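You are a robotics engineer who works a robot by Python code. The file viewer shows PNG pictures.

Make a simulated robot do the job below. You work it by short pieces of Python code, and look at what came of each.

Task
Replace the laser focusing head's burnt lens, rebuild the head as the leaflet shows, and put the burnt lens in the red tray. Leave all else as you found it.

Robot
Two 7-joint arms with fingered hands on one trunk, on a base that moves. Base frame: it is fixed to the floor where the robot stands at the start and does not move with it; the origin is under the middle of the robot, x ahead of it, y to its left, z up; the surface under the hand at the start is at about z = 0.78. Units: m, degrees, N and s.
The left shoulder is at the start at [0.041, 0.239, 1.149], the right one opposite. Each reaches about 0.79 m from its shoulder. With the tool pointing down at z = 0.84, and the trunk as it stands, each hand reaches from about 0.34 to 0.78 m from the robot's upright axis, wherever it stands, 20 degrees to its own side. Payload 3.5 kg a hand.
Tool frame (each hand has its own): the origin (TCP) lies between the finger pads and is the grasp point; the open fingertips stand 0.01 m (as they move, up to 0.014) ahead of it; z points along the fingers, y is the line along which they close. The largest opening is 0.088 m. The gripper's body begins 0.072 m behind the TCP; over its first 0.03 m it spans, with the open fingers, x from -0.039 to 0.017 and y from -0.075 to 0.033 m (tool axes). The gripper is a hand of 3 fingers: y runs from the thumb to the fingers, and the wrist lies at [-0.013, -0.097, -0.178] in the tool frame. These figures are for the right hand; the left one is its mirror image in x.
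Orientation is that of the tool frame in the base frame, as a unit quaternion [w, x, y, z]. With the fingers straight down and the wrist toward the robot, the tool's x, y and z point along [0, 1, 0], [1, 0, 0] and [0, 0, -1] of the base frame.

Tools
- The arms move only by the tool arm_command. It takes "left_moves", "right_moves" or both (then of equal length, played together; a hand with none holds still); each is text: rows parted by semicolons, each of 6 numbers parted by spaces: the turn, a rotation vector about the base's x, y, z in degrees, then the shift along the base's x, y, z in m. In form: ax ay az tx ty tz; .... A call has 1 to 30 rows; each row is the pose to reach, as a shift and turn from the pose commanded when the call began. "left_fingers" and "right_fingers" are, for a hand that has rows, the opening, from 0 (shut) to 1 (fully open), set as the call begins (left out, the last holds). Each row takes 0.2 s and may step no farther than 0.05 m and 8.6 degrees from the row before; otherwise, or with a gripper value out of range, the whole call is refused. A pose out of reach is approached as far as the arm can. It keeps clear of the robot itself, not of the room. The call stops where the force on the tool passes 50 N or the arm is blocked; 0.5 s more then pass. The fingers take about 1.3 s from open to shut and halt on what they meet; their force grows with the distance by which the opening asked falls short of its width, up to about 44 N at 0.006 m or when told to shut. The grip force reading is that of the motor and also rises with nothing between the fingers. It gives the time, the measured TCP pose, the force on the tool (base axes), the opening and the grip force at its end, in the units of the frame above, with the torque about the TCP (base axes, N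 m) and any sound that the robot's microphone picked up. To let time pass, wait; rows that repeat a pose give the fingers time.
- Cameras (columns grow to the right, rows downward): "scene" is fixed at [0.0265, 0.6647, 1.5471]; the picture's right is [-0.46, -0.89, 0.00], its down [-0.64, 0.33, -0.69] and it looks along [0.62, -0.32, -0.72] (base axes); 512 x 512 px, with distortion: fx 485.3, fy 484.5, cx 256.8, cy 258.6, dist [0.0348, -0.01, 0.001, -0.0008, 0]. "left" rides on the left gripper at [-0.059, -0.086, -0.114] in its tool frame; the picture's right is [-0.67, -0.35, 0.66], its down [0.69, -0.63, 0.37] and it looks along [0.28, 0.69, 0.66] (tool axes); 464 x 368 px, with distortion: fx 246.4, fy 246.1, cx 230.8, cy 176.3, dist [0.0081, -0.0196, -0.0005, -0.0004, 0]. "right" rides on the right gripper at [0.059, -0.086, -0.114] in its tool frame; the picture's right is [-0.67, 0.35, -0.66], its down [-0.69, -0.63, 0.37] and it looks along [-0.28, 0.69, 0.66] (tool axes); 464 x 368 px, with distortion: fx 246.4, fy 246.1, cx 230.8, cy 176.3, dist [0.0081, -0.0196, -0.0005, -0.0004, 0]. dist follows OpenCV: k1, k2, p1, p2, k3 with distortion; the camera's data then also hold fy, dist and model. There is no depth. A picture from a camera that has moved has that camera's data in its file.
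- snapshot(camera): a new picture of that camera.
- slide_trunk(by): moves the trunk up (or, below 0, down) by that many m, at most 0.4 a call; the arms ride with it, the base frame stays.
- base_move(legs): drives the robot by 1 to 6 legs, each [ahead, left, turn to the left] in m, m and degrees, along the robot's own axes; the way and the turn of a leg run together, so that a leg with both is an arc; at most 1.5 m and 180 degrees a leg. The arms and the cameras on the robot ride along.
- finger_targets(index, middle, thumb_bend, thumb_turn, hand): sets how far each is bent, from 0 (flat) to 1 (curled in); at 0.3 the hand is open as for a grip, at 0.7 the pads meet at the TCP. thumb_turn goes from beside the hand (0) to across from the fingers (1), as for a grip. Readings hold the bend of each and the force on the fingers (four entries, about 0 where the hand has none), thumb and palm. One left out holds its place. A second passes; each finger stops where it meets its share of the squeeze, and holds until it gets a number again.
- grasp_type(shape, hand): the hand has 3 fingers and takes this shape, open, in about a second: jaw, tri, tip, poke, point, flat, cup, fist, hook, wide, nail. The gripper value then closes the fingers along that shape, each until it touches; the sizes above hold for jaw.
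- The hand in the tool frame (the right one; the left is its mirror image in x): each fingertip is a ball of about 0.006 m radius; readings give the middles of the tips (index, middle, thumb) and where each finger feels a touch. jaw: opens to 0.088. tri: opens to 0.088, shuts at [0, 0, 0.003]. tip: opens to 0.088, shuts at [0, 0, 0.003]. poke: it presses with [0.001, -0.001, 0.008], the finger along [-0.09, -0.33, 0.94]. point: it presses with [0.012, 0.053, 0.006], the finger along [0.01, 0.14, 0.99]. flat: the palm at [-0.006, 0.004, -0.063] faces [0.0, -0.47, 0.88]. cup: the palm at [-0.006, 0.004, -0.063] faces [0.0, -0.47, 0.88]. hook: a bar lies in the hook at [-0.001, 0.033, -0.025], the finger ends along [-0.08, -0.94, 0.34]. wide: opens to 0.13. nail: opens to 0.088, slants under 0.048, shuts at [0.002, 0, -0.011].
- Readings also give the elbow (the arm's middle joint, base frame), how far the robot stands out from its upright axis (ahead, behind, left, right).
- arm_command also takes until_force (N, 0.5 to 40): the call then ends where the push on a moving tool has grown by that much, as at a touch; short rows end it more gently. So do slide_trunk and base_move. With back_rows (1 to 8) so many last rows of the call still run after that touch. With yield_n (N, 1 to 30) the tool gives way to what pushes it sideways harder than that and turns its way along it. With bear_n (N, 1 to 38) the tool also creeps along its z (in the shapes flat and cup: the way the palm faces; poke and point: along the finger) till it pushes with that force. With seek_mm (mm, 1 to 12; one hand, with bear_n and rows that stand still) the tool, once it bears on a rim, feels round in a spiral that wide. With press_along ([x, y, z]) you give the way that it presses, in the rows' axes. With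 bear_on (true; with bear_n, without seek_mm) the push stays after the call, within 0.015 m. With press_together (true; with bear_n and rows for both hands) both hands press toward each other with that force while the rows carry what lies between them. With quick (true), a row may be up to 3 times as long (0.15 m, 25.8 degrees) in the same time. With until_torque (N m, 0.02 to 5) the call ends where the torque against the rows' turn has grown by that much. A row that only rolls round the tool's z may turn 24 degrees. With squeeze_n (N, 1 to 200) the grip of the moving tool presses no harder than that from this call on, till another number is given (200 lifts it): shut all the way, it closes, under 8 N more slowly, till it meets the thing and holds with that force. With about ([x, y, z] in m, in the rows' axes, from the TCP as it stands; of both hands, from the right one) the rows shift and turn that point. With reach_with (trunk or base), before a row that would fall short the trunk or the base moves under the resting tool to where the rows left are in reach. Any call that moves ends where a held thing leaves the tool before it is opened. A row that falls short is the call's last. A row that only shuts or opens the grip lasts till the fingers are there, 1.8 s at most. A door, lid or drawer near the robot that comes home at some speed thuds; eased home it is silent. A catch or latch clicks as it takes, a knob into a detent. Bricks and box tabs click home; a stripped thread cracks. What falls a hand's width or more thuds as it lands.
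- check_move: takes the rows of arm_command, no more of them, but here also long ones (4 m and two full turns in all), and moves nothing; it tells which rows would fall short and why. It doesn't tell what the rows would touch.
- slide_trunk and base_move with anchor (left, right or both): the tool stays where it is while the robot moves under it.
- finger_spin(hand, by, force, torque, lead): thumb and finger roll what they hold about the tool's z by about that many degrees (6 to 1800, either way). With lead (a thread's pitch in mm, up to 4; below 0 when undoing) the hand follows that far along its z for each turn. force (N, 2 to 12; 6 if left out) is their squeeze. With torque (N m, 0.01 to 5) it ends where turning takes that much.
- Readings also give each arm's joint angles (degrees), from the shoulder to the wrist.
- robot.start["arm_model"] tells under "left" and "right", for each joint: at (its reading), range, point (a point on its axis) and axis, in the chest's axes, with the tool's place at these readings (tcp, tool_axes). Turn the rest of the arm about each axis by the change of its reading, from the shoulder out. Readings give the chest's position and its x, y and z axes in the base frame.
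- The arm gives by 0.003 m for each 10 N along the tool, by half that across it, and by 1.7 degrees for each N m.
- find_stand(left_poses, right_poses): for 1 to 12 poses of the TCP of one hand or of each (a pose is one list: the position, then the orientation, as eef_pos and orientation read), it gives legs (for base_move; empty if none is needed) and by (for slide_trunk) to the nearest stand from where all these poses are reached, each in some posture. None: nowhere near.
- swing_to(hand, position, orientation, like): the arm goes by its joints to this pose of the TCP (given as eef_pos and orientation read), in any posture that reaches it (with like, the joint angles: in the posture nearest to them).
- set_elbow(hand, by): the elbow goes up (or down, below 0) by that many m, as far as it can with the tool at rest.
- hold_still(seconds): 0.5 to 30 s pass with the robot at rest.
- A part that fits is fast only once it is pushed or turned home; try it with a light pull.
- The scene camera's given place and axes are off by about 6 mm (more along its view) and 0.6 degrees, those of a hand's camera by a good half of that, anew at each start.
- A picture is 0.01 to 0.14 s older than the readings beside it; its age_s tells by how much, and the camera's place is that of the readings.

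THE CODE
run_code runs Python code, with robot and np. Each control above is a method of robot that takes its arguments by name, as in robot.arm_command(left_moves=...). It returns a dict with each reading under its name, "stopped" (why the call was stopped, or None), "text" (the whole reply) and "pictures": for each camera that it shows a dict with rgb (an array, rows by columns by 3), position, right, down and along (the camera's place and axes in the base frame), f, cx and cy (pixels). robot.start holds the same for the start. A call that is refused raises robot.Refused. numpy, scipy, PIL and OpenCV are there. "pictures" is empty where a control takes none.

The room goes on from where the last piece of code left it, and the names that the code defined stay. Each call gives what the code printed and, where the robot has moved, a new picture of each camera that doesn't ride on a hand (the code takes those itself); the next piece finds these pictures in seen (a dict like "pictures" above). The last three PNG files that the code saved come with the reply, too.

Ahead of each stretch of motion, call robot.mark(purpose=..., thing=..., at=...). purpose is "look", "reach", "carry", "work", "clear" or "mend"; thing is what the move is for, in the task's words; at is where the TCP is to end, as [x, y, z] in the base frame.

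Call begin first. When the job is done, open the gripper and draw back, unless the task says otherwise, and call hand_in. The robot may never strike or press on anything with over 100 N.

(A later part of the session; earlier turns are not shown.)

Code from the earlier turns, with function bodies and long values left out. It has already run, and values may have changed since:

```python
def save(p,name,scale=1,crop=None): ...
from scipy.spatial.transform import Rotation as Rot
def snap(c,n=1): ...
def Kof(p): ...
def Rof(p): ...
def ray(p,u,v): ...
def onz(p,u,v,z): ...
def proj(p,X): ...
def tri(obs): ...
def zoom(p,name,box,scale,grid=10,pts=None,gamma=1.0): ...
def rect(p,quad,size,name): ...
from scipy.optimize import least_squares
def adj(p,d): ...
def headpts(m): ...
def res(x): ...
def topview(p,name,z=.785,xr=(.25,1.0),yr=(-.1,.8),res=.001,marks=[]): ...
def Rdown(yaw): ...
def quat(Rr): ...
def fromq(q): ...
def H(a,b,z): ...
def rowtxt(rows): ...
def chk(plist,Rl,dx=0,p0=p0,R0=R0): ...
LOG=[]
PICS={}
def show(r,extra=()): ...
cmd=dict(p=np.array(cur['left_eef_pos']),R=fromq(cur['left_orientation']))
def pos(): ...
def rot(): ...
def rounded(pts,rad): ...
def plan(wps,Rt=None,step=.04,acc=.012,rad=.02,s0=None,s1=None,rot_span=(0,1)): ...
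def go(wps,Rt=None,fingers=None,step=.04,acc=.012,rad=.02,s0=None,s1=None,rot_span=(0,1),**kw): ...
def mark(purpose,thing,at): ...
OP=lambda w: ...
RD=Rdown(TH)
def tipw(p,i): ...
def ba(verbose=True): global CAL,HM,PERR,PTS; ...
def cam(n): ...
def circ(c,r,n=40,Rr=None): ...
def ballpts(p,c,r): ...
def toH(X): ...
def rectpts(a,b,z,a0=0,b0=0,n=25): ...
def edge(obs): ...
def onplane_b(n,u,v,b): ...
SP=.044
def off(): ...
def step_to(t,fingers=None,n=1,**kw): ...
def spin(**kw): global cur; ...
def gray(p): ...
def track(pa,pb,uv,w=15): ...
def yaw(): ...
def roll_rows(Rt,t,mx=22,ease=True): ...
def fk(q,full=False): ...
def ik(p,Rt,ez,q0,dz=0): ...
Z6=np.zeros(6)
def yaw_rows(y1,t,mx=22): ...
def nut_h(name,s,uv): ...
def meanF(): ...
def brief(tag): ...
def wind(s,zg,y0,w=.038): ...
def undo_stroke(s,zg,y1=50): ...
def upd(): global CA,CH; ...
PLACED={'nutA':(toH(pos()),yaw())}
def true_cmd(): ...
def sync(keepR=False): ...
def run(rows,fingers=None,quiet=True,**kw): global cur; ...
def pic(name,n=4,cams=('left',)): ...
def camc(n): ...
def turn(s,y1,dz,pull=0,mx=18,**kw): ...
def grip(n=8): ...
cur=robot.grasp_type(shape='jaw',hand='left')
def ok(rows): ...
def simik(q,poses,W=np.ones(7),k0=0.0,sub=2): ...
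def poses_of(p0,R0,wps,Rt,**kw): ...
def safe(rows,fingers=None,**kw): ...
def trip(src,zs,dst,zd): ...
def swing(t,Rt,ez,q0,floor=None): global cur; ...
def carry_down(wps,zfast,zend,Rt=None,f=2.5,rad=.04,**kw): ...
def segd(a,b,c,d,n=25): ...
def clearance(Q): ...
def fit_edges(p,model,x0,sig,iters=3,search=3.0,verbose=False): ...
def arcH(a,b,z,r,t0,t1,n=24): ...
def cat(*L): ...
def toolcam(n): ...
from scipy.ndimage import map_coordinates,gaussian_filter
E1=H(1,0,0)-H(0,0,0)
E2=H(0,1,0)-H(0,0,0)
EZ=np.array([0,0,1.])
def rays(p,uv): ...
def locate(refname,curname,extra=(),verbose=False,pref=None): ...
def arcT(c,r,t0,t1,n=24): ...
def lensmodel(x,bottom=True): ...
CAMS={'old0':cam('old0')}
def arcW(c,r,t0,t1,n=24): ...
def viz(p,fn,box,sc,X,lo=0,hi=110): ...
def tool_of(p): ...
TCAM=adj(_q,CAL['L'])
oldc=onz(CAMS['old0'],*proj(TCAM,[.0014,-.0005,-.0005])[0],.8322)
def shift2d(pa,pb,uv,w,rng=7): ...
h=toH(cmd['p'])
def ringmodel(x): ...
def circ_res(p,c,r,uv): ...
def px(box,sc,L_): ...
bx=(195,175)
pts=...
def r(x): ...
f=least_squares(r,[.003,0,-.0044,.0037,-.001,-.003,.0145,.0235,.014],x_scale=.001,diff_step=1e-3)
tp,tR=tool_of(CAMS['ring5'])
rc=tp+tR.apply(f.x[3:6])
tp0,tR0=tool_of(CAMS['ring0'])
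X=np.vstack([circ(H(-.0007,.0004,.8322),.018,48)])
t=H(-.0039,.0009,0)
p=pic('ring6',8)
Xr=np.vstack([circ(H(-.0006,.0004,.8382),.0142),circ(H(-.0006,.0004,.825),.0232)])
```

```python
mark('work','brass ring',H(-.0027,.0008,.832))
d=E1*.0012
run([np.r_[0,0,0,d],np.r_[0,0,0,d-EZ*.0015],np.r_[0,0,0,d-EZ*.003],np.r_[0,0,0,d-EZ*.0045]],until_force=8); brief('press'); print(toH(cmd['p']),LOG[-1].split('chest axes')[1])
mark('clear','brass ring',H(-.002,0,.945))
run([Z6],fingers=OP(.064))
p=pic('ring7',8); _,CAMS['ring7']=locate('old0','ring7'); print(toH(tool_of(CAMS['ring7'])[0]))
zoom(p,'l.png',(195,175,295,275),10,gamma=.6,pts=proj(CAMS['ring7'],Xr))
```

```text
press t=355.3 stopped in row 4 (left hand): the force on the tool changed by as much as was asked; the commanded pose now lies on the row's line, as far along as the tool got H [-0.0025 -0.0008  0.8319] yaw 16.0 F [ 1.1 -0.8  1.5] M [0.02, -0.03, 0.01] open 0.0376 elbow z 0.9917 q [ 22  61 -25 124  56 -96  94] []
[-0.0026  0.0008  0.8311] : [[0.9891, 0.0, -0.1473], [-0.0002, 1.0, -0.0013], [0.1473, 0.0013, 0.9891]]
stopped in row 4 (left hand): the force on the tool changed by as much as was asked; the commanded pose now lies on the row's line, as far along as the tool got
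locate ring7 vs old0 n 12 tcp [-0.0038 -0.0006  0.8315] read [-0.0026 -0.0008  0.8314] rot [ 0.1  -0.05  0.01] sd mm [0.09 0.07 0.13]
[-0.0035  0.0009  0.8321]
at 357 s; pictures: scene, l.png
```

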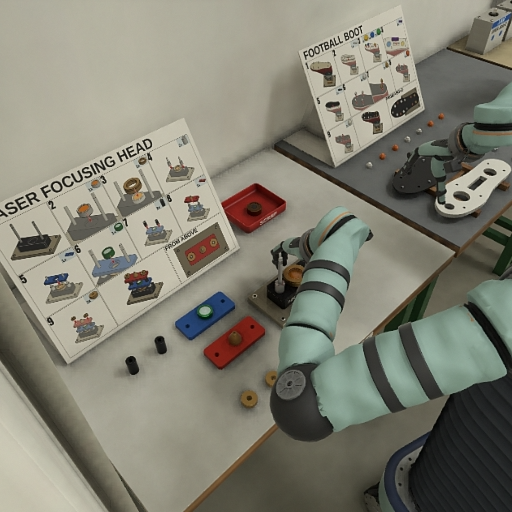

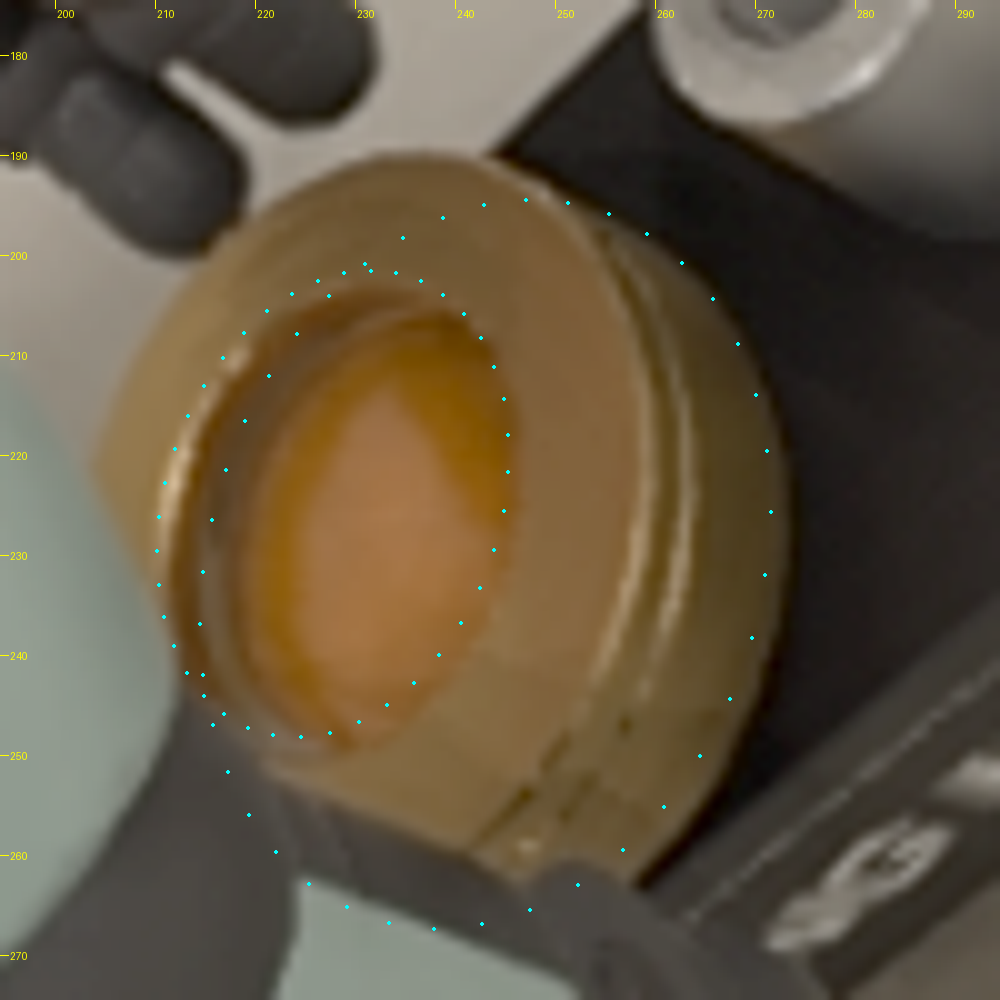

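```python
a,b,zz=PLACED['blue'][0]; h=toH(cmd['p'])
mark('reach','blue plate',H(a,b,.7902))
safe(plan([H(h[0],h[1],.95),H(.12,.05,.945),H(a,b,.86),H(a,b,.7902)],RD,rad=[.03,.04,.03],s0=.006,s1=.003,acc=.01),fingers=OP(.066)); brief('at plate')
p=pic('blue3',6)
for nm,uv,w in (('hole',(288,176),10),('corner',(330,192),8),('corner2',(283,143),8),('left',(190,305),8),('window',(228,222),14)): print(nm,shift2d(PICS['blue2'],p,uv,w))
zoom(p,'s.png',(150,90,400,330),4,gamma=.7)
```

```text
at plate t=360.0 None H [0.1687 0.0793 0.7905] yaw 16.0 F [ 0.6 -0.8  1.3] M [0.06, -0.05, -0.01] open 0.066 elbow z 0.985 q [ 10  60  -3  94  60 -66  47] []
hole (array([-0.8,  1.6]), np.float32(1.0))
corner (array([-1.32,  2.  ]), np.float32(1.0))
corner2 (array([-0.44,  1.16]), np.float32(1.0))
left (array([-1.08, -0.64]), np.float32(0.99))
window (array([-0.96,  0.72]), np.float32(1.0))
at 360 s; pictures: scene, s.png
```

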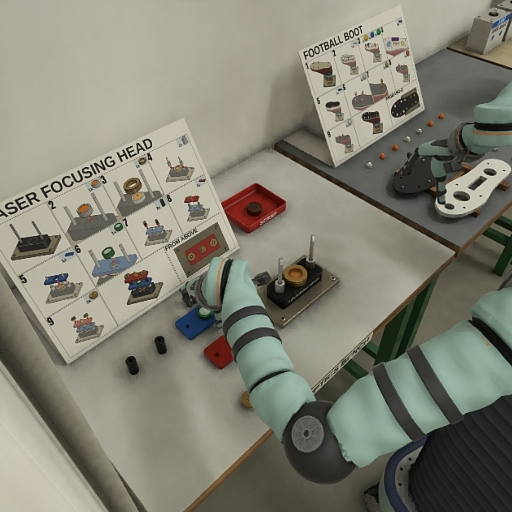

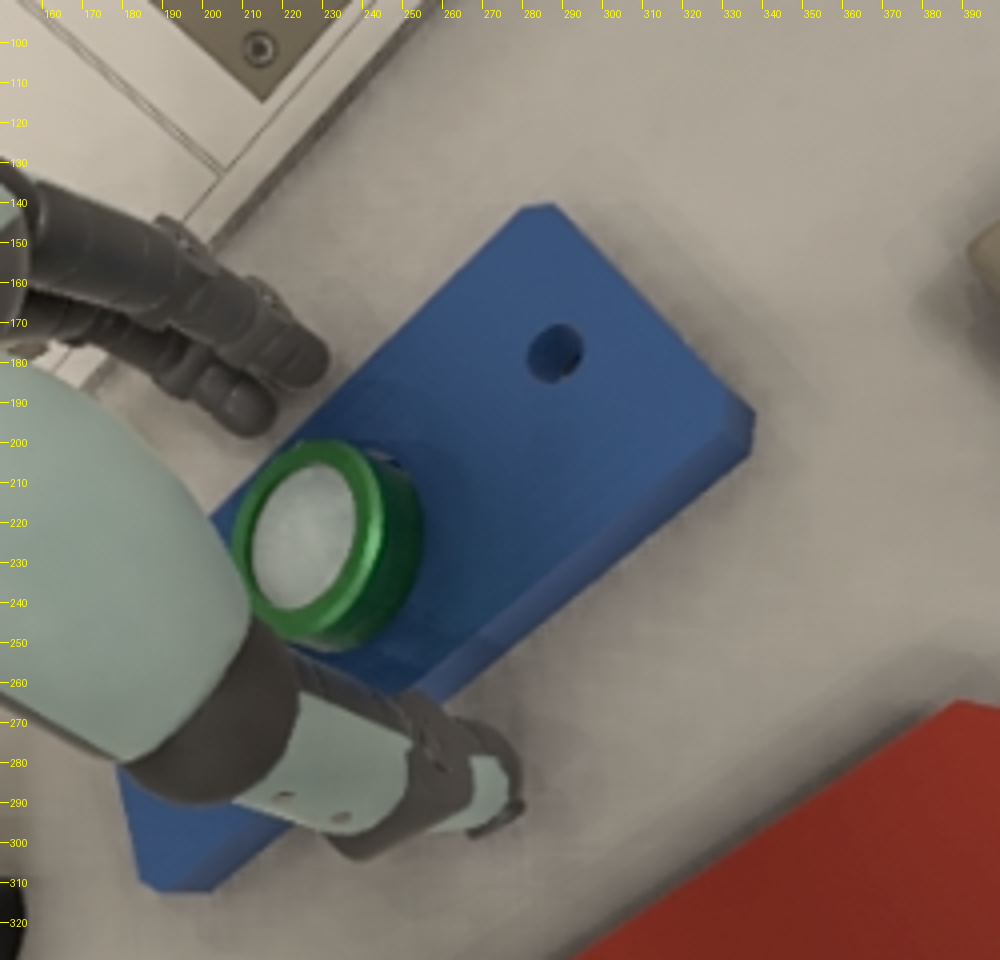

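```python
grip(12); brief('grip')
mark('carry','blue plate',H(0,0,.853))
h=toH(cmd['p'])
safe(plan([H(h[0],h[1],.86),H(.13,.06,.94),H(0,0,.948),H(0,0,.926)],RD,rad=[.04,.04,.015],step=.03,s0=.006,s1=.003,acc=.008)); brief('hover')
p=pic('blue4',8)
def seg(a,b,n):
    a=np.array(a,float);b=np.array(b,float); X=a+np.linspace(0,1,n)[:,None]*(b-a); return X,X+(b-a)/np.linalg.norm(b-a)*.0005
HL,HW,TK,HR=.058,.025,.010,.0045
def plate_edges():
    sil=cat(seg([-.053,HW,0],[-.016,HW,0],16),seg([-HL,.02,0],[-HL,-.02,0],16),seg([-.052,-HW,TK],[-.012,-HW,TK],16),seg([.036,-HW,TK],[.052,-HW,TK],10),seg([HL,-.02,0],[HL,-.006,0],10))
    hole=arcT([-SP,0,0],HR,-30,200,18)
    return sil,hole
def place(x,X): return Rot.from_rotvec(x[3:6]).apply(X)+x[:3]
def fit_plate(name,col,x0,fn=None,hole=True,sig=(.003,.003,.003,.015,.015,.03)):
    rgb=PICS[name]['rgb'].astype(float)+6
    ch=np.log(rgb[...,2]/rgb[...,0]) if col=='blue' else np.log(rgb[...,0]/rgb[...,1])
    lin=(rgb[...,2]-rgb[...,0]) if col=='blue' else (rgb[...,0]-rgb[...,1])
    lin=gaussian_filter(lin,.5); lum=gaussian_filter(rgb.sum(2),.5)
    sil,hl=plate_edges(); x=np.array(x0,float); srch=4.
    for it in range(4):
        T=[];N=[];XX=[]
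        for (A,B),im in ((sil,lin),)+(((hl,lum),) if hole else ()):
            a=proj(TCAM,place(x,A)); t=proj(TCAM,place(x,B))-a; t/=np.linalg.norm(t,axis=1)[:,None]; n=np.c_[t[:,1],-t[:,0]]
            s=np.arange(-srch,srch+.01,.1); P_=a[:,None]+s[None,:,None]*n[:,None]
            g=np.abs(np.gradient(map_coordinates(im,[P_[...,1],P_[...,0]],order=3),axis=1)); j=g.argmax(1); good=(j>1)&(j<len(s)-2)
            T.append((a+s[j][:,None]*n)[good]); N.append(n[good]); XX.append(A[good])
        T=np.vstack(T);N=np.vstack(N);XX=np.vstack(XX)
        f=least_squares(lambda xx: np.r_[((proj(TCAM,place(xx,XX))-T)*N).sum(1)/.4,(xx-np.r_[x0[:3],0,0,0])/sig],x,loss='soft_l1',x_scale=.001); x=f.x; srch=max(2,srch*.7)
    print(name,'in tool mm',(x[:3]*1e3).round(2),'rot',np.degrees(x[3:]).round(2),'rms px',round(np.std(f.fun[:len(T)])*.4,2))
    if fn: zoom(PICS[name],fn,(165,125,355,325),5,gamma=.7,pts=proj(TCAM,place(x,np.vstack([sil[0],hl[0]]))))
    return x
def holes(name,x):
    tp,tR=tool_of(CAMS[name]); return toH(tp+tR.apply(place(x,np.array([[SP,0,TK],[-SP,0,TK]]))))
FIT={}
for n,fn in (('blue0','s.png'),('blue1',None),('blue4','l.png')):
    _,CAMS[n]=locate('old0' if n=='blue0' else 'blue0',n,pref=None if n=='blue0' else CAMS['blue0'])
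    FIT[n]=fit_plate(n,'blue',[0,-.001,-.001,0,0,0],fn,hole=n!='blue0')
    print('   tcp',toH(tool_of(CAMS[n])[0]),'cmd',toH(PICS[n]['cmdp']),'holes',holes(n,FIT[n]).round(4).tolist())
```

```text
grip t=361.5 None H [0.1688 0.079  0.7903] yaw 16.0 F [ 0.77 -0.07  1.56] M [0.02, -0.04, 0.02] open 0.0469 elbow z 0.9872 q [ 10  60  -3  94  60 -66  47] []
hover t=364.8 None H [0.0004 0.0003 0.9268] yaw 16.0 F [ 0.8  0.2 -2.7] M [-0.03, -0.02, -0.03] open 0.0433 elbow z 1.0477 q [  30   70  -19  130   77 -108  100] []
locate blue0 vs old0 n 11 tcp [-0.0008  0.0008  0.8519] read [-0.0002  0.0005  0.8516] rot [0.   0.13 0.01] sd mm [0.1  0.13 0.17]
blue0 in tool mm [ 0.9  -1.18 -1.54] rot [-0.26  0.17 -0.09] rms px 0.18
   tcp [-0.0009  0.0013  0.8523] cmd [0.     0.     0.8525] holes [[0.044, 0.0002, 0.8441], [-0.044, 0.0002, 0.8436]]
locate blue1 vs blue0 n 10 tcp [-0.0021  0.0016  0.9292] read [-0.0003  0.001   0.9299] rot [ 0.    0.09 -0.08] sd mm [0.3  0.35 0.36]
blue1 in tool mm [ 1.08 -1.44 -0.28] rot [ 0.69 -1.23  0.64] rms px 0.18
   tcp [-0.0008  0.0019  0.9289] cmd [0.   0.   0.93] holes [[0.0441, 0.0008, 0.9184], [-0.0439, -0.0002, 0.9201]]
locate blue4 vs blue0 n 10 tcp [0.0011 0.0008 0.9255] read [0.0004 0.0003 0.9268] rot [ 0.03  0.13 -0.01] sd mm [0.29 0.34 0.36]
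blue4 in tool mm [ 1.61 -1.5   0.27] rot [ 0.02 -0.22  0.48] rms px 0.16
   tcp [-0.0007  0.0012  0.9264] cmd [0.    0.    0.926] holes [[0.0449, 0.0, 0.9161], [-0.0431, -0.0007, 0.9162]]
at 365 s; pictures: scene, s.png, l.png
```

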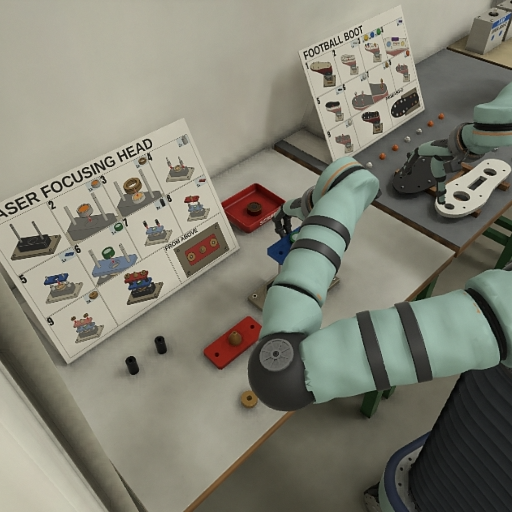

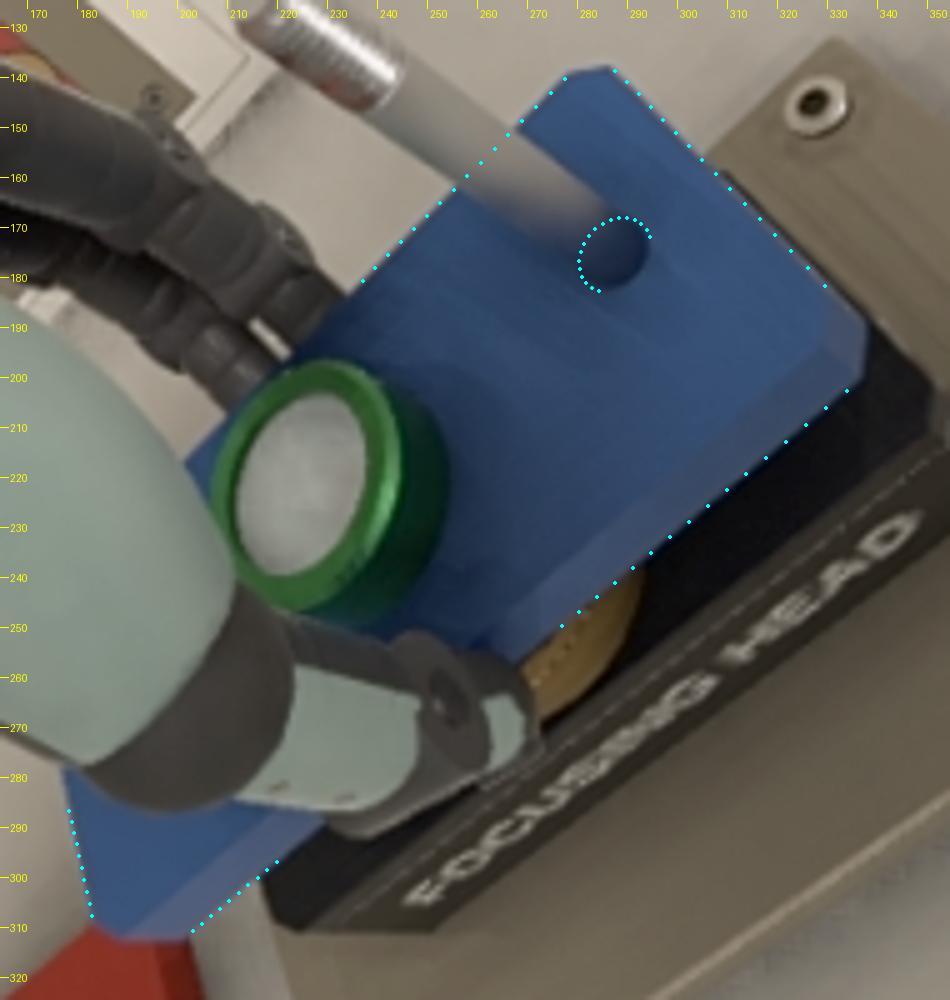

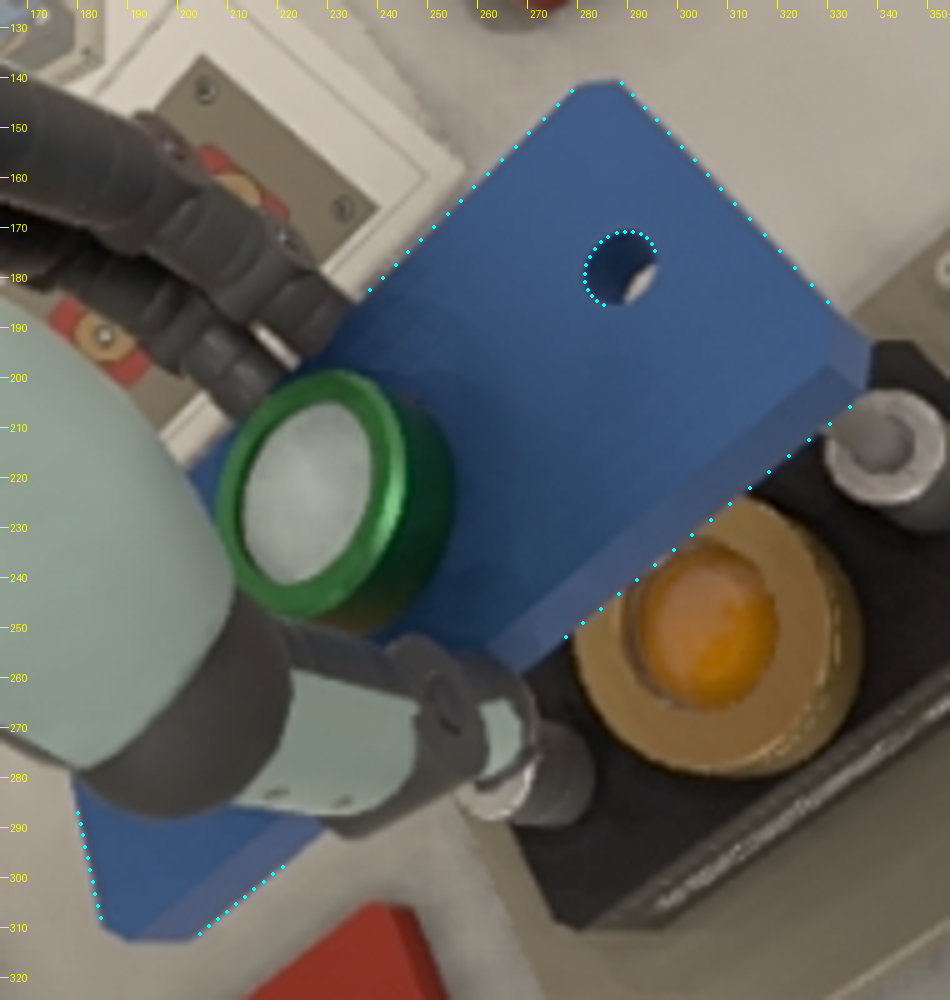

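```python
def insert(dx,dy,dyaw,zslow,zend,f=4,fast=.005,slow=.002,first=.001):
    d=E1*dx+E2*dy; z0=cmd['p'][2]; zs=[z0-first]
    while zs[-1]>zend+1e-6: zs.append(max(zend,zs[-1]-(slow if zs[-1]>zslow else fast)))
    rows=[np.r_[0,0,dyaw,d+EZ*(z-z0)] for z in zs]; assert len(rows)<=30,len(rows)
    R1=Rot.from_euler('z',dyaw,degrees=True)*cmd['R']
    safe(rows,until_force=f); cmd['R']=R1
    brief('insert'); print('   cmd',toH(cmd['p']),cur['left_finger forces'],LOG[-1].split('chest axes')[1].split('\n')[1:])
insert(-.0009,.0005,.45,.917,.849,f=5)
p=pic('blue5',8); n='blue5'
_,CAMS[n]=locate('blue0',n,pref=CAMS['blue0']); FIT[n]=fit_plate(n,'blue',FIT['blue4'],'l.png',hole=False)
print('   tcp',toH(tool_of(CAMS[n])[0]),'holes',holes(n,FIT[n]).round(4).tolist())
```

```text
insert t=367.2 stopped in row 9 (left hand): the force on the tool changed by as much as was asked; the commanded pose now lies on the row's line, as far along as the tool got H [-0.0006 -0.0005  0.9061] yaw 16.4 F [ 1.9  0.8 -1.5] M [0.01, -0.02, -0.08] open 0.0437 elbow z 1.0365 q [  28   68  -20  129   73 -106  100] []
   cmd [-0.0009  0.0005  0.9059] [8.1, 4.9, 0.1, 0.1, 11.1, 0.0] ["stopped in row 9 (left hand): the force on the tool changed by as much as was asked; the commanded pose now lies on the row's line, as far along as the tool got"]
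locate blue5 vs blue0 n 10 tcp [-0.0009 -0.0002  0.9063] read [-0.0006 -0.0005  0.9061] rot [0.13 0.04 0.04] sd mm [0.2  0.31 0.29]
blue5 in tool mm [ 1.22 -1.08  0.25] rot [0.19 1.28 0.12] rms px 0.12
   tcp [-0.001   0.0017  0.9054] holes [[0.0445, 0.0003, 0.8963], [-0.0435, 0.0008, 0.894]]
at 367 s; pictures: scene, l.png
```

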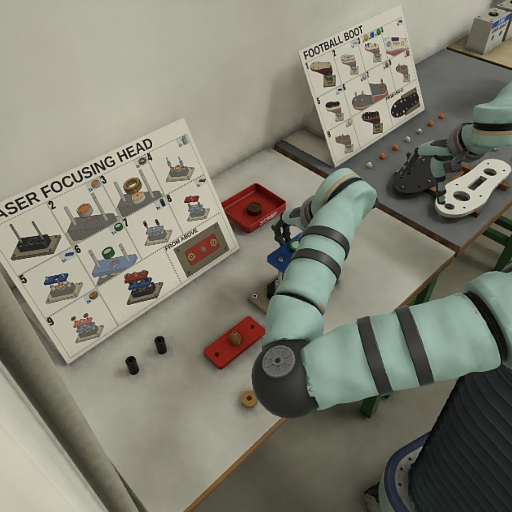

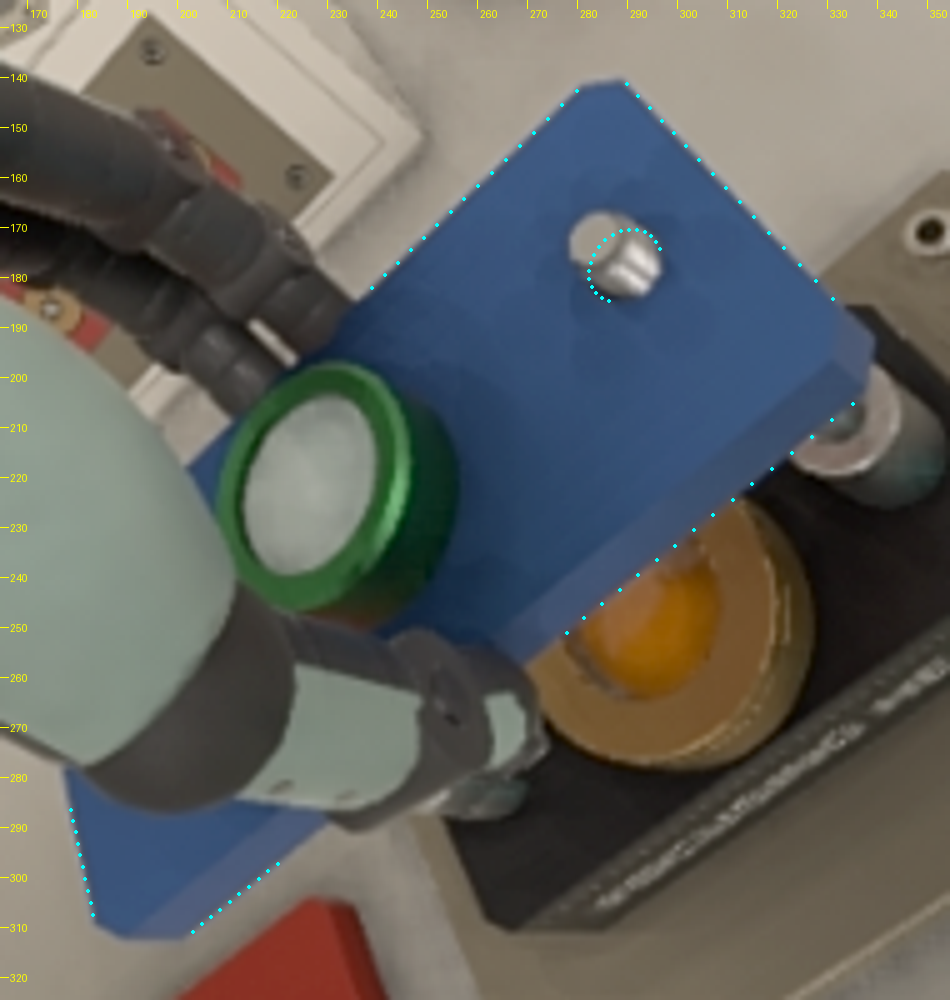

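```python
insert(-.0005,.0005,-.25,.90,.849,f=6,first=-.0005)
p=pic('blue6',8); n='blue6'
_,CAMS[n]=locate('blue0',n,pref=CAMS['blue0']); FIT[n]=fit_plate(n,'blue',FIT['blue5'],'l.png',hole=False)
print('   tcp',toH(tool_of(CAMS[n])[0]),'holes',holes(n,FIT[n]).round(4).tolist())
```

```text
insert t=370.9 stopped in row 15 (left hand): the force on the tool changed by as much as was asked; the commanded pose now lies on the row's line, as far along as the tool got H [-0.0001  0.0016  0.8545] yaw 16.4 F [-0.4  0.7  1.8] M [0.02, -0.03, 0.0] open 0.0436 elbow z 1.0059 q [ 23  63 -24 125  61 -99  96] []
   cmd [-0.0013  0.0011  0.8526] [7.4, 4.4, 0.1, 0.1, 11.9, 0.0] ["stopped in row 15 (left hand): the force on the tool changed by as much as was asked; the commanded pose now lies on the row's line, as far along as the tool got"]
locate blue6 vs blue0 n 15 tcp [0.0002 0.0036 0.8549] read [-0.0001  0.0016  0.8545] rot [ 0.11  0.11 -0.11] sd mm [0.1  0.08 0.15]
blue6 in tool mm [ 1.37 -1.48 -0.26] rot [-0.36  0.19 -0.13] rms px 0.26
   tcp [-0.0018  0.0023  0.8536] holes [[0.0436, 0.0005, 0.8442], [-0.0444, 0.0013, 0.8437]]
at 371 s; pictures: scene, l.png
```

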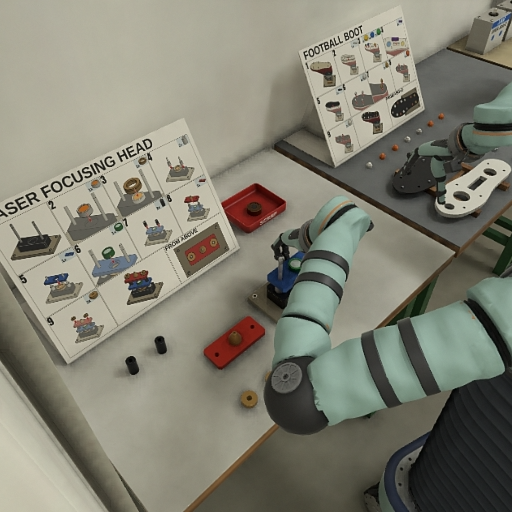

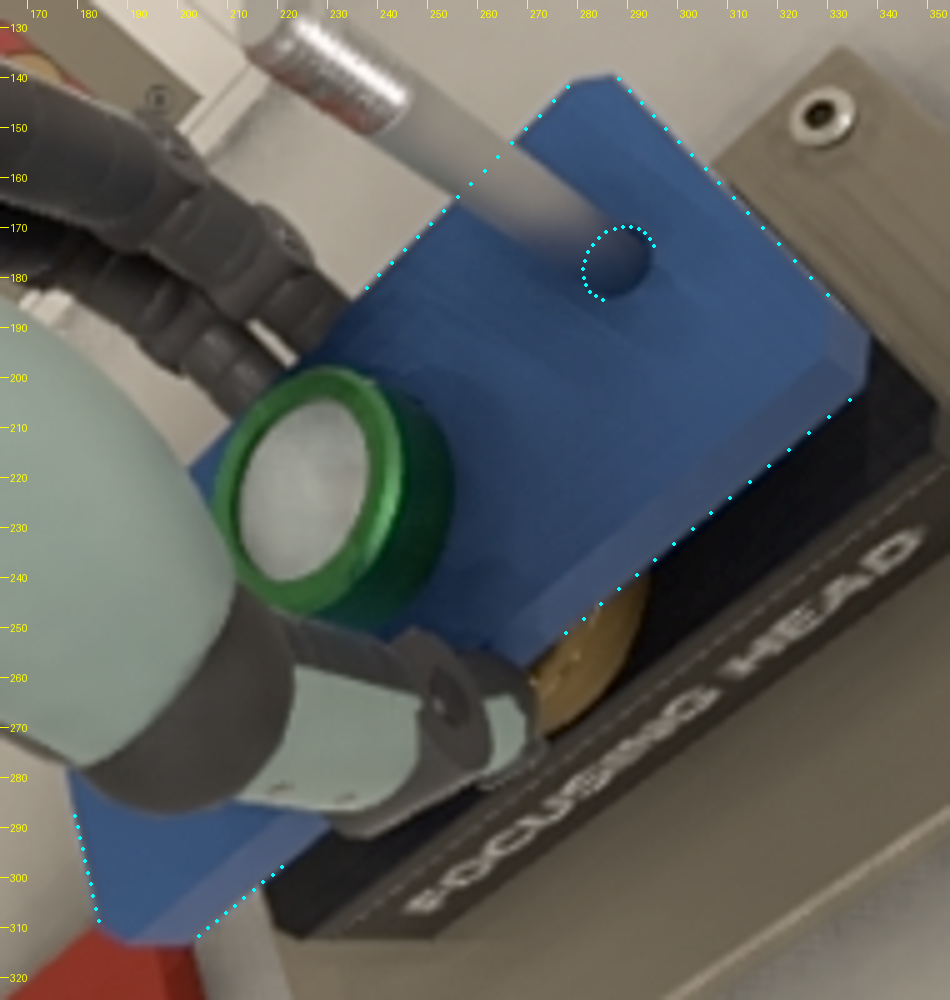

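```python
mark('clear','blue plate',H(0,0,.945))
run([Z6],fingers=OP(.064))
a,b,zz=PLACED['spA'][0]; h=toH(cmd['p'])
mark('reach','left black sleeve',H(a,b,.8055))
safe(plan([H(h[0],h[1],.955),H(.2,.055,.945),H(a,b,.88),H(a,b,.8055)],RD,rad=[.03,.06,.04],s0=.008,s1=.003,acc=.01),fingers=OP(.058)); brief('at sleeve')
p=pic('spA3',6,('left','scene'))
X=np.vstack([circ([.0015,-.0005,z],.008,24) for z in (-.009,.0255)])
zoom(p,'s.png',(180,170,310,290),8,gamma=.6,pts=proj(TCAM,X)); zoom(PICS['spA0'],'r.png',(180,170,310,290),8,gamma=.6,pts=proj(TCAM,X))
zoom(PICS['spA3_scene'],'l.png',(240,215,350,335),9,gamma=.6)
```

```text
at sleeve t=376.0 None H [0.2768 0.0764 0.8065] yaw 16.0 F [ 0.4 -0.3 -0.1] M [0.0, 0.03, -0.02] open 0.0598 elbow z 0.9928 q [  4  61  11  82  74 -64  23] []
at 376 s; pictures: scene, s.png, r.png, l.png
```

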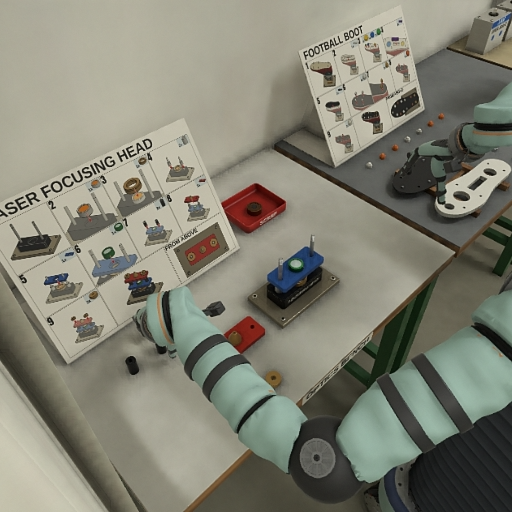

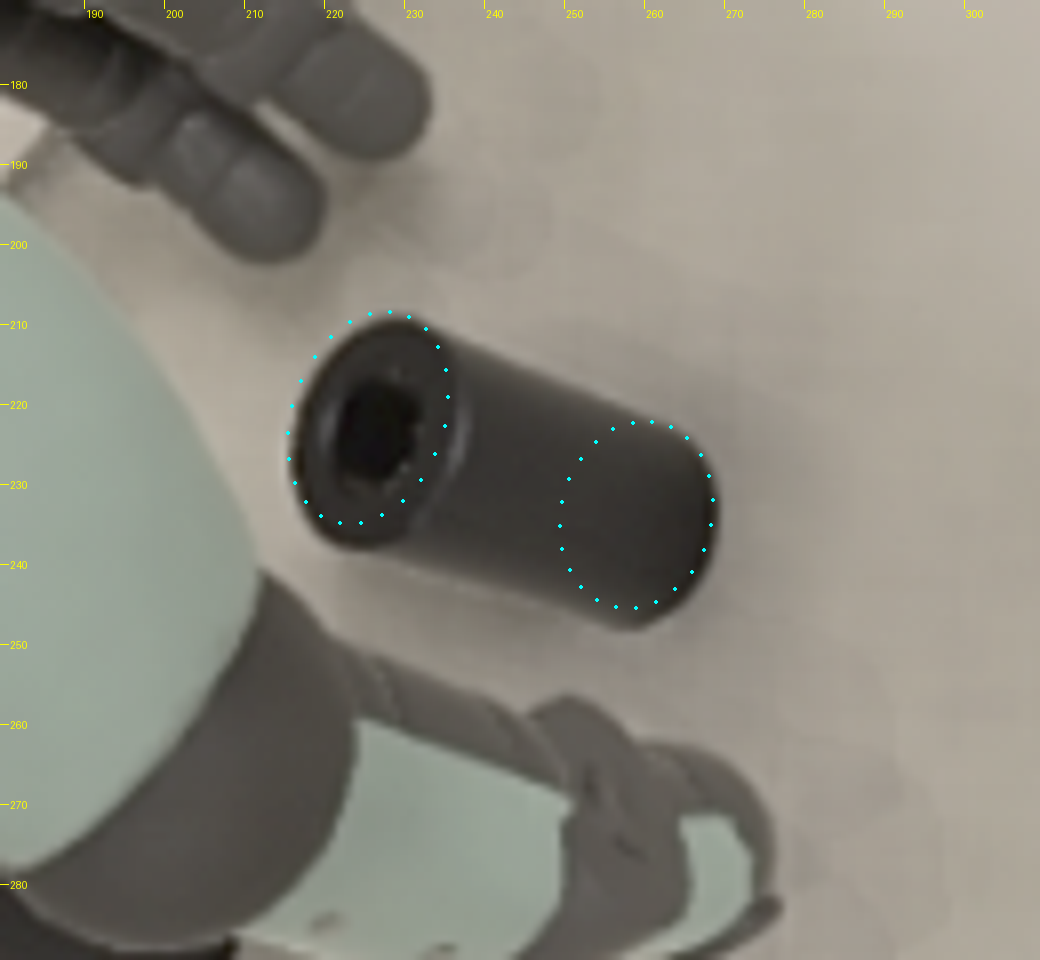

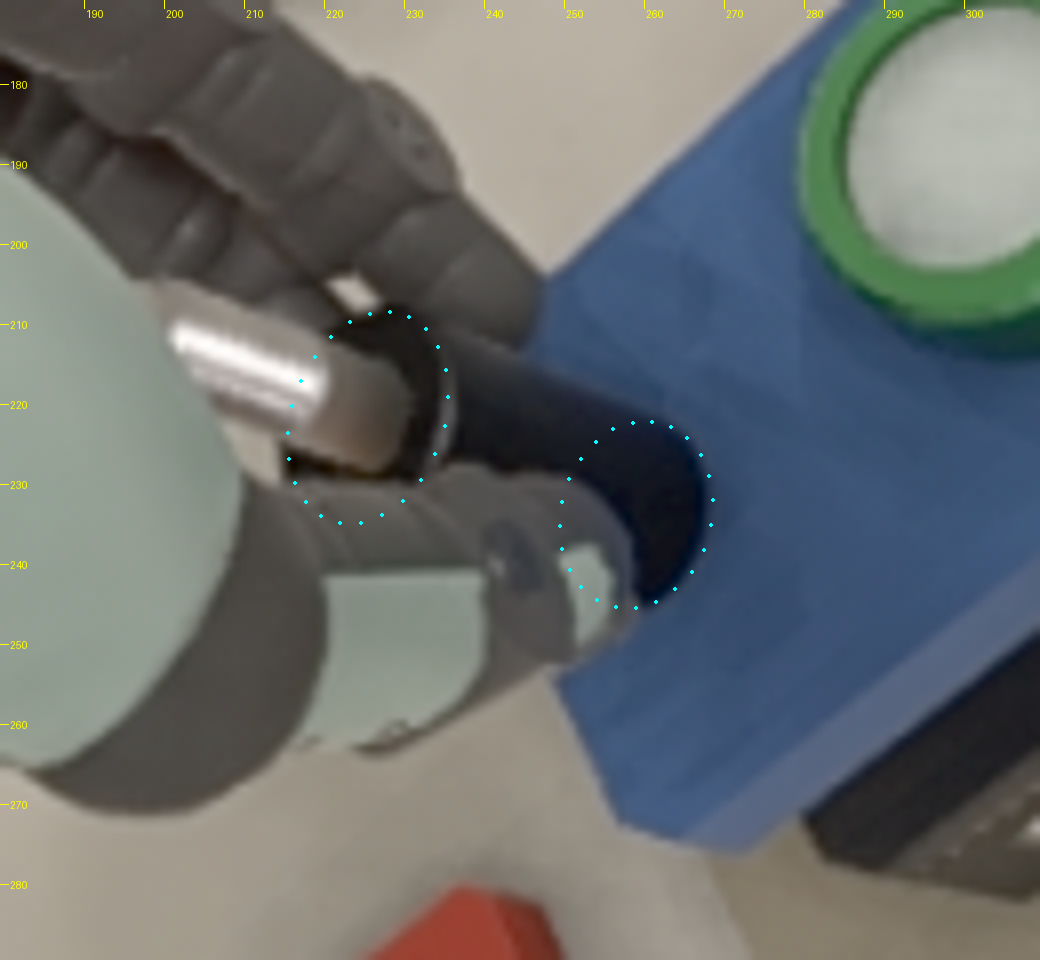

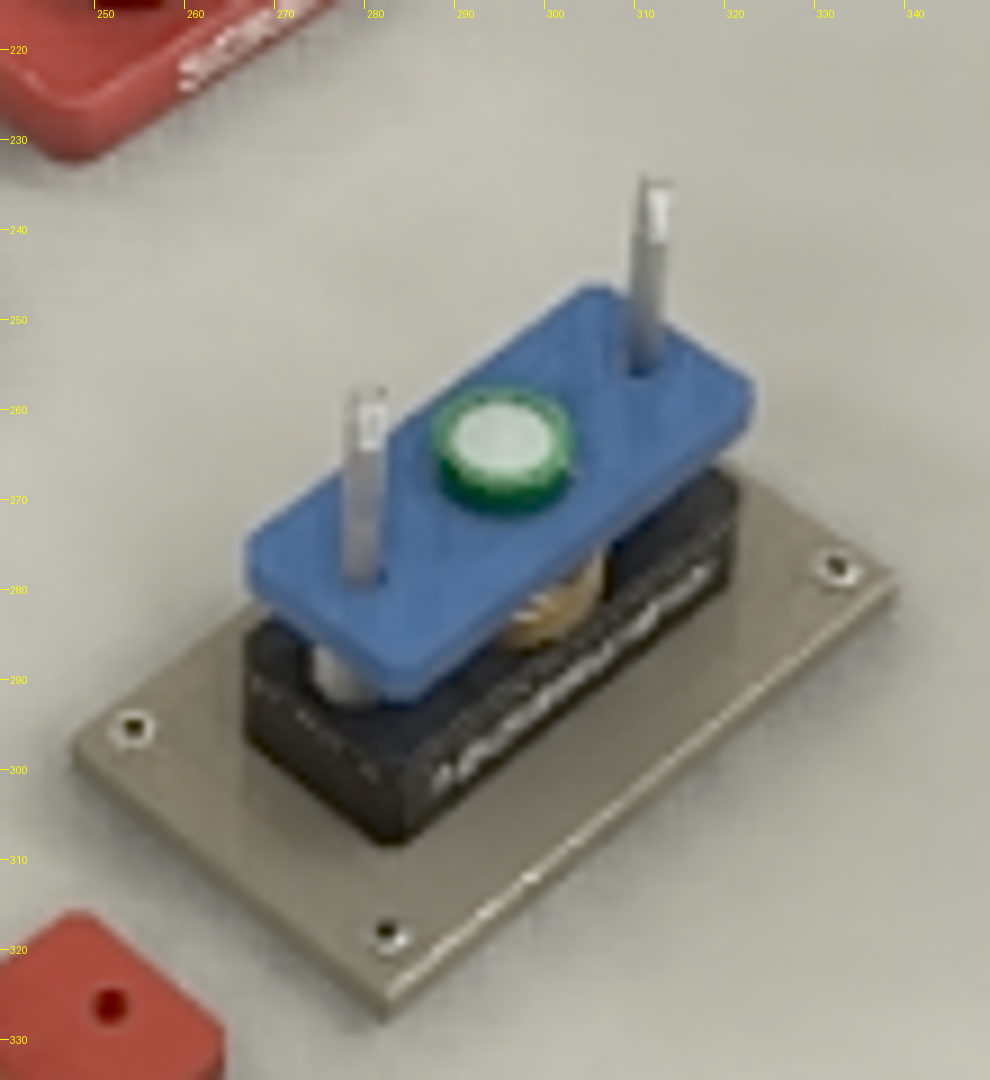

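```python
d=-E2*.0012-EZ*.0005
run([np.r_[0,0,0,d]],fingers=OP(.034))
grip(6); brief('grip'); print(cur['left_fingertips'],cur['left_finger forces'])
p=pic('spA4',6)
mark('carry','left black sleeve',H(SP-.0015,0,.88))
h=toH(cmd['p'])
safe(plan([H(h[0],h[1],.88),H(.17,.04,.96),H(SP-.0015,0,.965),H(SP-.0015,0,.942)],RD,rad=[.04,.05,.018],s0=.008,s1=.003,acc=.01)); brief('hover')
p=pic('spA5',8)
for n in ('spA0','spA1','spA5'):
    _,CAMS[n]=locate('blue0',n,pref=CAMS['blue0']); print('   ',toH(tool_of(CAMS[n])[0]),toH(PICS[n]['cmdp']),(tool_of(CAMS[n])[1]*RD.inv()).as_rotvec(degrees=True).round(2))
X=np.vstack([circ([.0015,-.0005,z],.0085,24) for z in (-.009,.0245)])
zoom(PICS['spA1'],'s.png',(200,190,300,265),10,gamma=.6,pts=proj(TCAM,X)); zoom(p,'l.png',(200,190,300,265),10,gamma=.6,pts=proj(TCAM,X))
```

```text
grip t=378.5 None H [0.2762 0.0737 0.8065] yaw 16.0 F [ 0.18 -0.04  0.33] M [-0.03, -0.02, -0.02] open 0.0092 elbow z 0.9949 q [  4  61  11  82  74 -64  23] []
[[-0.0048, 0.0087, 0.0036], [0.0091, 0.0117, 0.0047], [0.0001, -0.0131, 0.0027]] [3.9, 2.1, 0.0, 0.0, 5.5, 0.1]
hover t=381.5 None H [ 0.0423 -0.0013  0.9415] yaw 16.0 F [ 0.4 -0.1  0. ] M [0.02, 0.0, -0.01] open 0.0102 elbow z 1.0881 q [ 21  79 -10 130  80 -98  94] []
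locate spA0 vs blue0 n 10 tcp [0.042  0.0007 0.8805] read [ 0.0424 -0.0002  0.8802] rot [-0.49  0.42 -0.13] sd mm [0.2  0.11 0.28]
    [0.0424 0.0012 0.8802] [0.0425 0.     0.879 ] [-0.74  0.33  0.12]
locate spA1 vs blue0 n 9 tcp [0.0402 0.0007 0.9488] read [ 0.0414 -0.0004  0.9499] rot [-0.05  0.25 -0.14] sd mm [0.39 0.42 0.5 ]
    [0.041  0.0012 0.9491] [0.0425 0.     0.948 ] [-0.26  0.16 -0.29]
locate spA5 vs blue0 n 9 tcp [ 0.0416 -0.0006  0.9409] read [ 0.0423 -0.0013  0.9415] rot [-0.04  0.16 -0.09] sd mm [0.34 0.42 0.45]
    [0.0416 0.0002 0.9419] [0.0425 0.     0.942 ] [-0.03  0.31 -0.15]
at 381 s; pictures: scene, s.png, l.png
```

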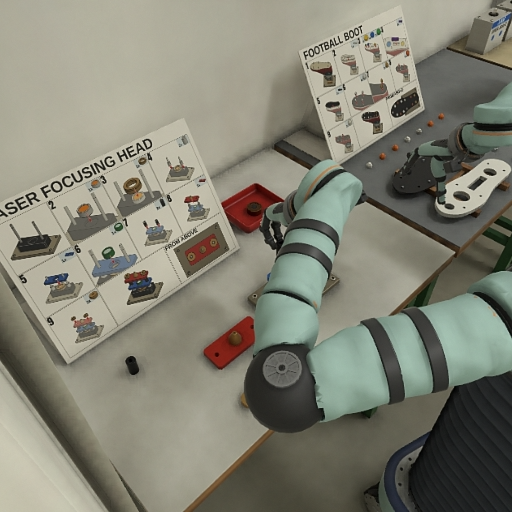

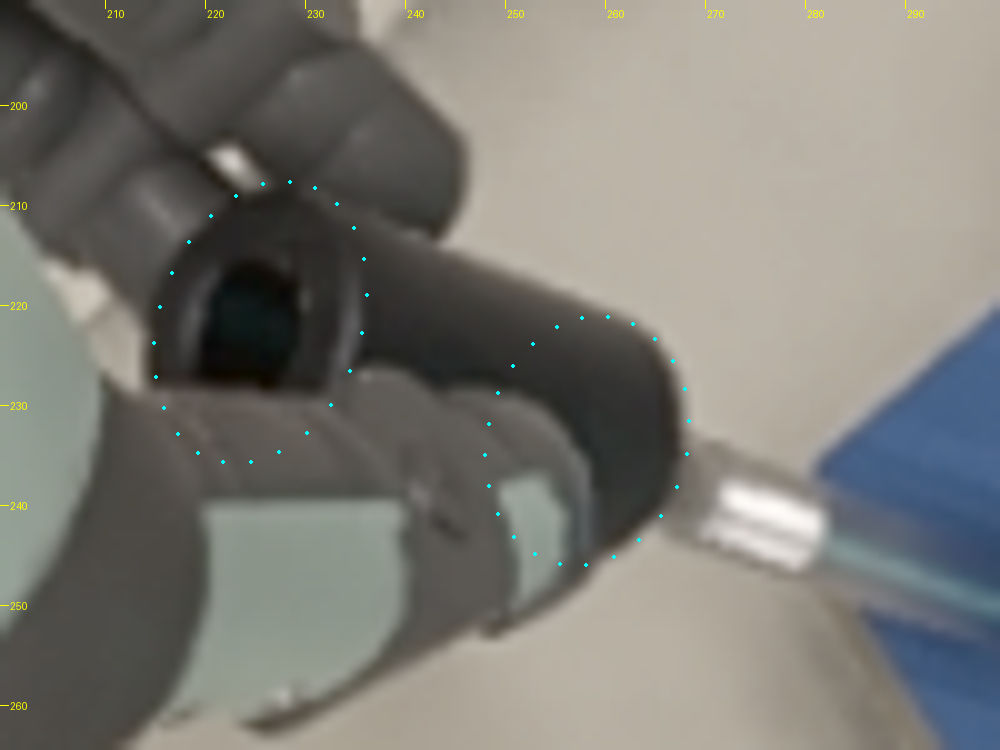

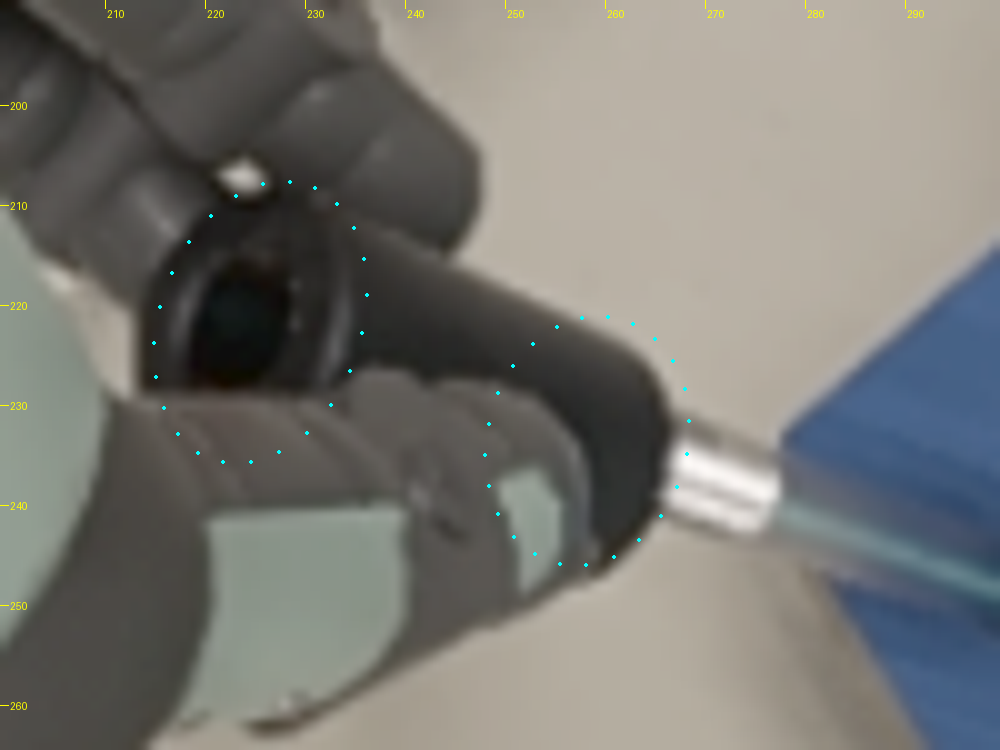

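```python
insert(-.0012,.0014,0,.933,.875,f=3)
p=pic('spA6',8); zoom(p,'l.png',(180,170,310,290),8,gamma=.6)
```

```text
insert t=385.6 stopped in row 17 (left hand): the force on the tool changed by as much as was asked; the commanded pose now lies on the row's line, as far along as the tool got H [0.0409 0.0009 0.8785] yaw 16.0 F [-0.5 -1.8 -0.4] M [0.0, -0.02, -0.04] open 0.0082 elbow z 1.0441 q [ 16  72 -15 127  66 -92  90] []
   cmd [0.0412 0.0013 0.8781] [3.3, 2.7, 0.1, 0.0, 6.1, 0.1] ["stopped in row 17 (left hand): the force on the tool changed by as much as was asked; the commanded pose now lies on the row's line, as far along as the tool got"]
at 386 s; pictures: scene, l.png
```

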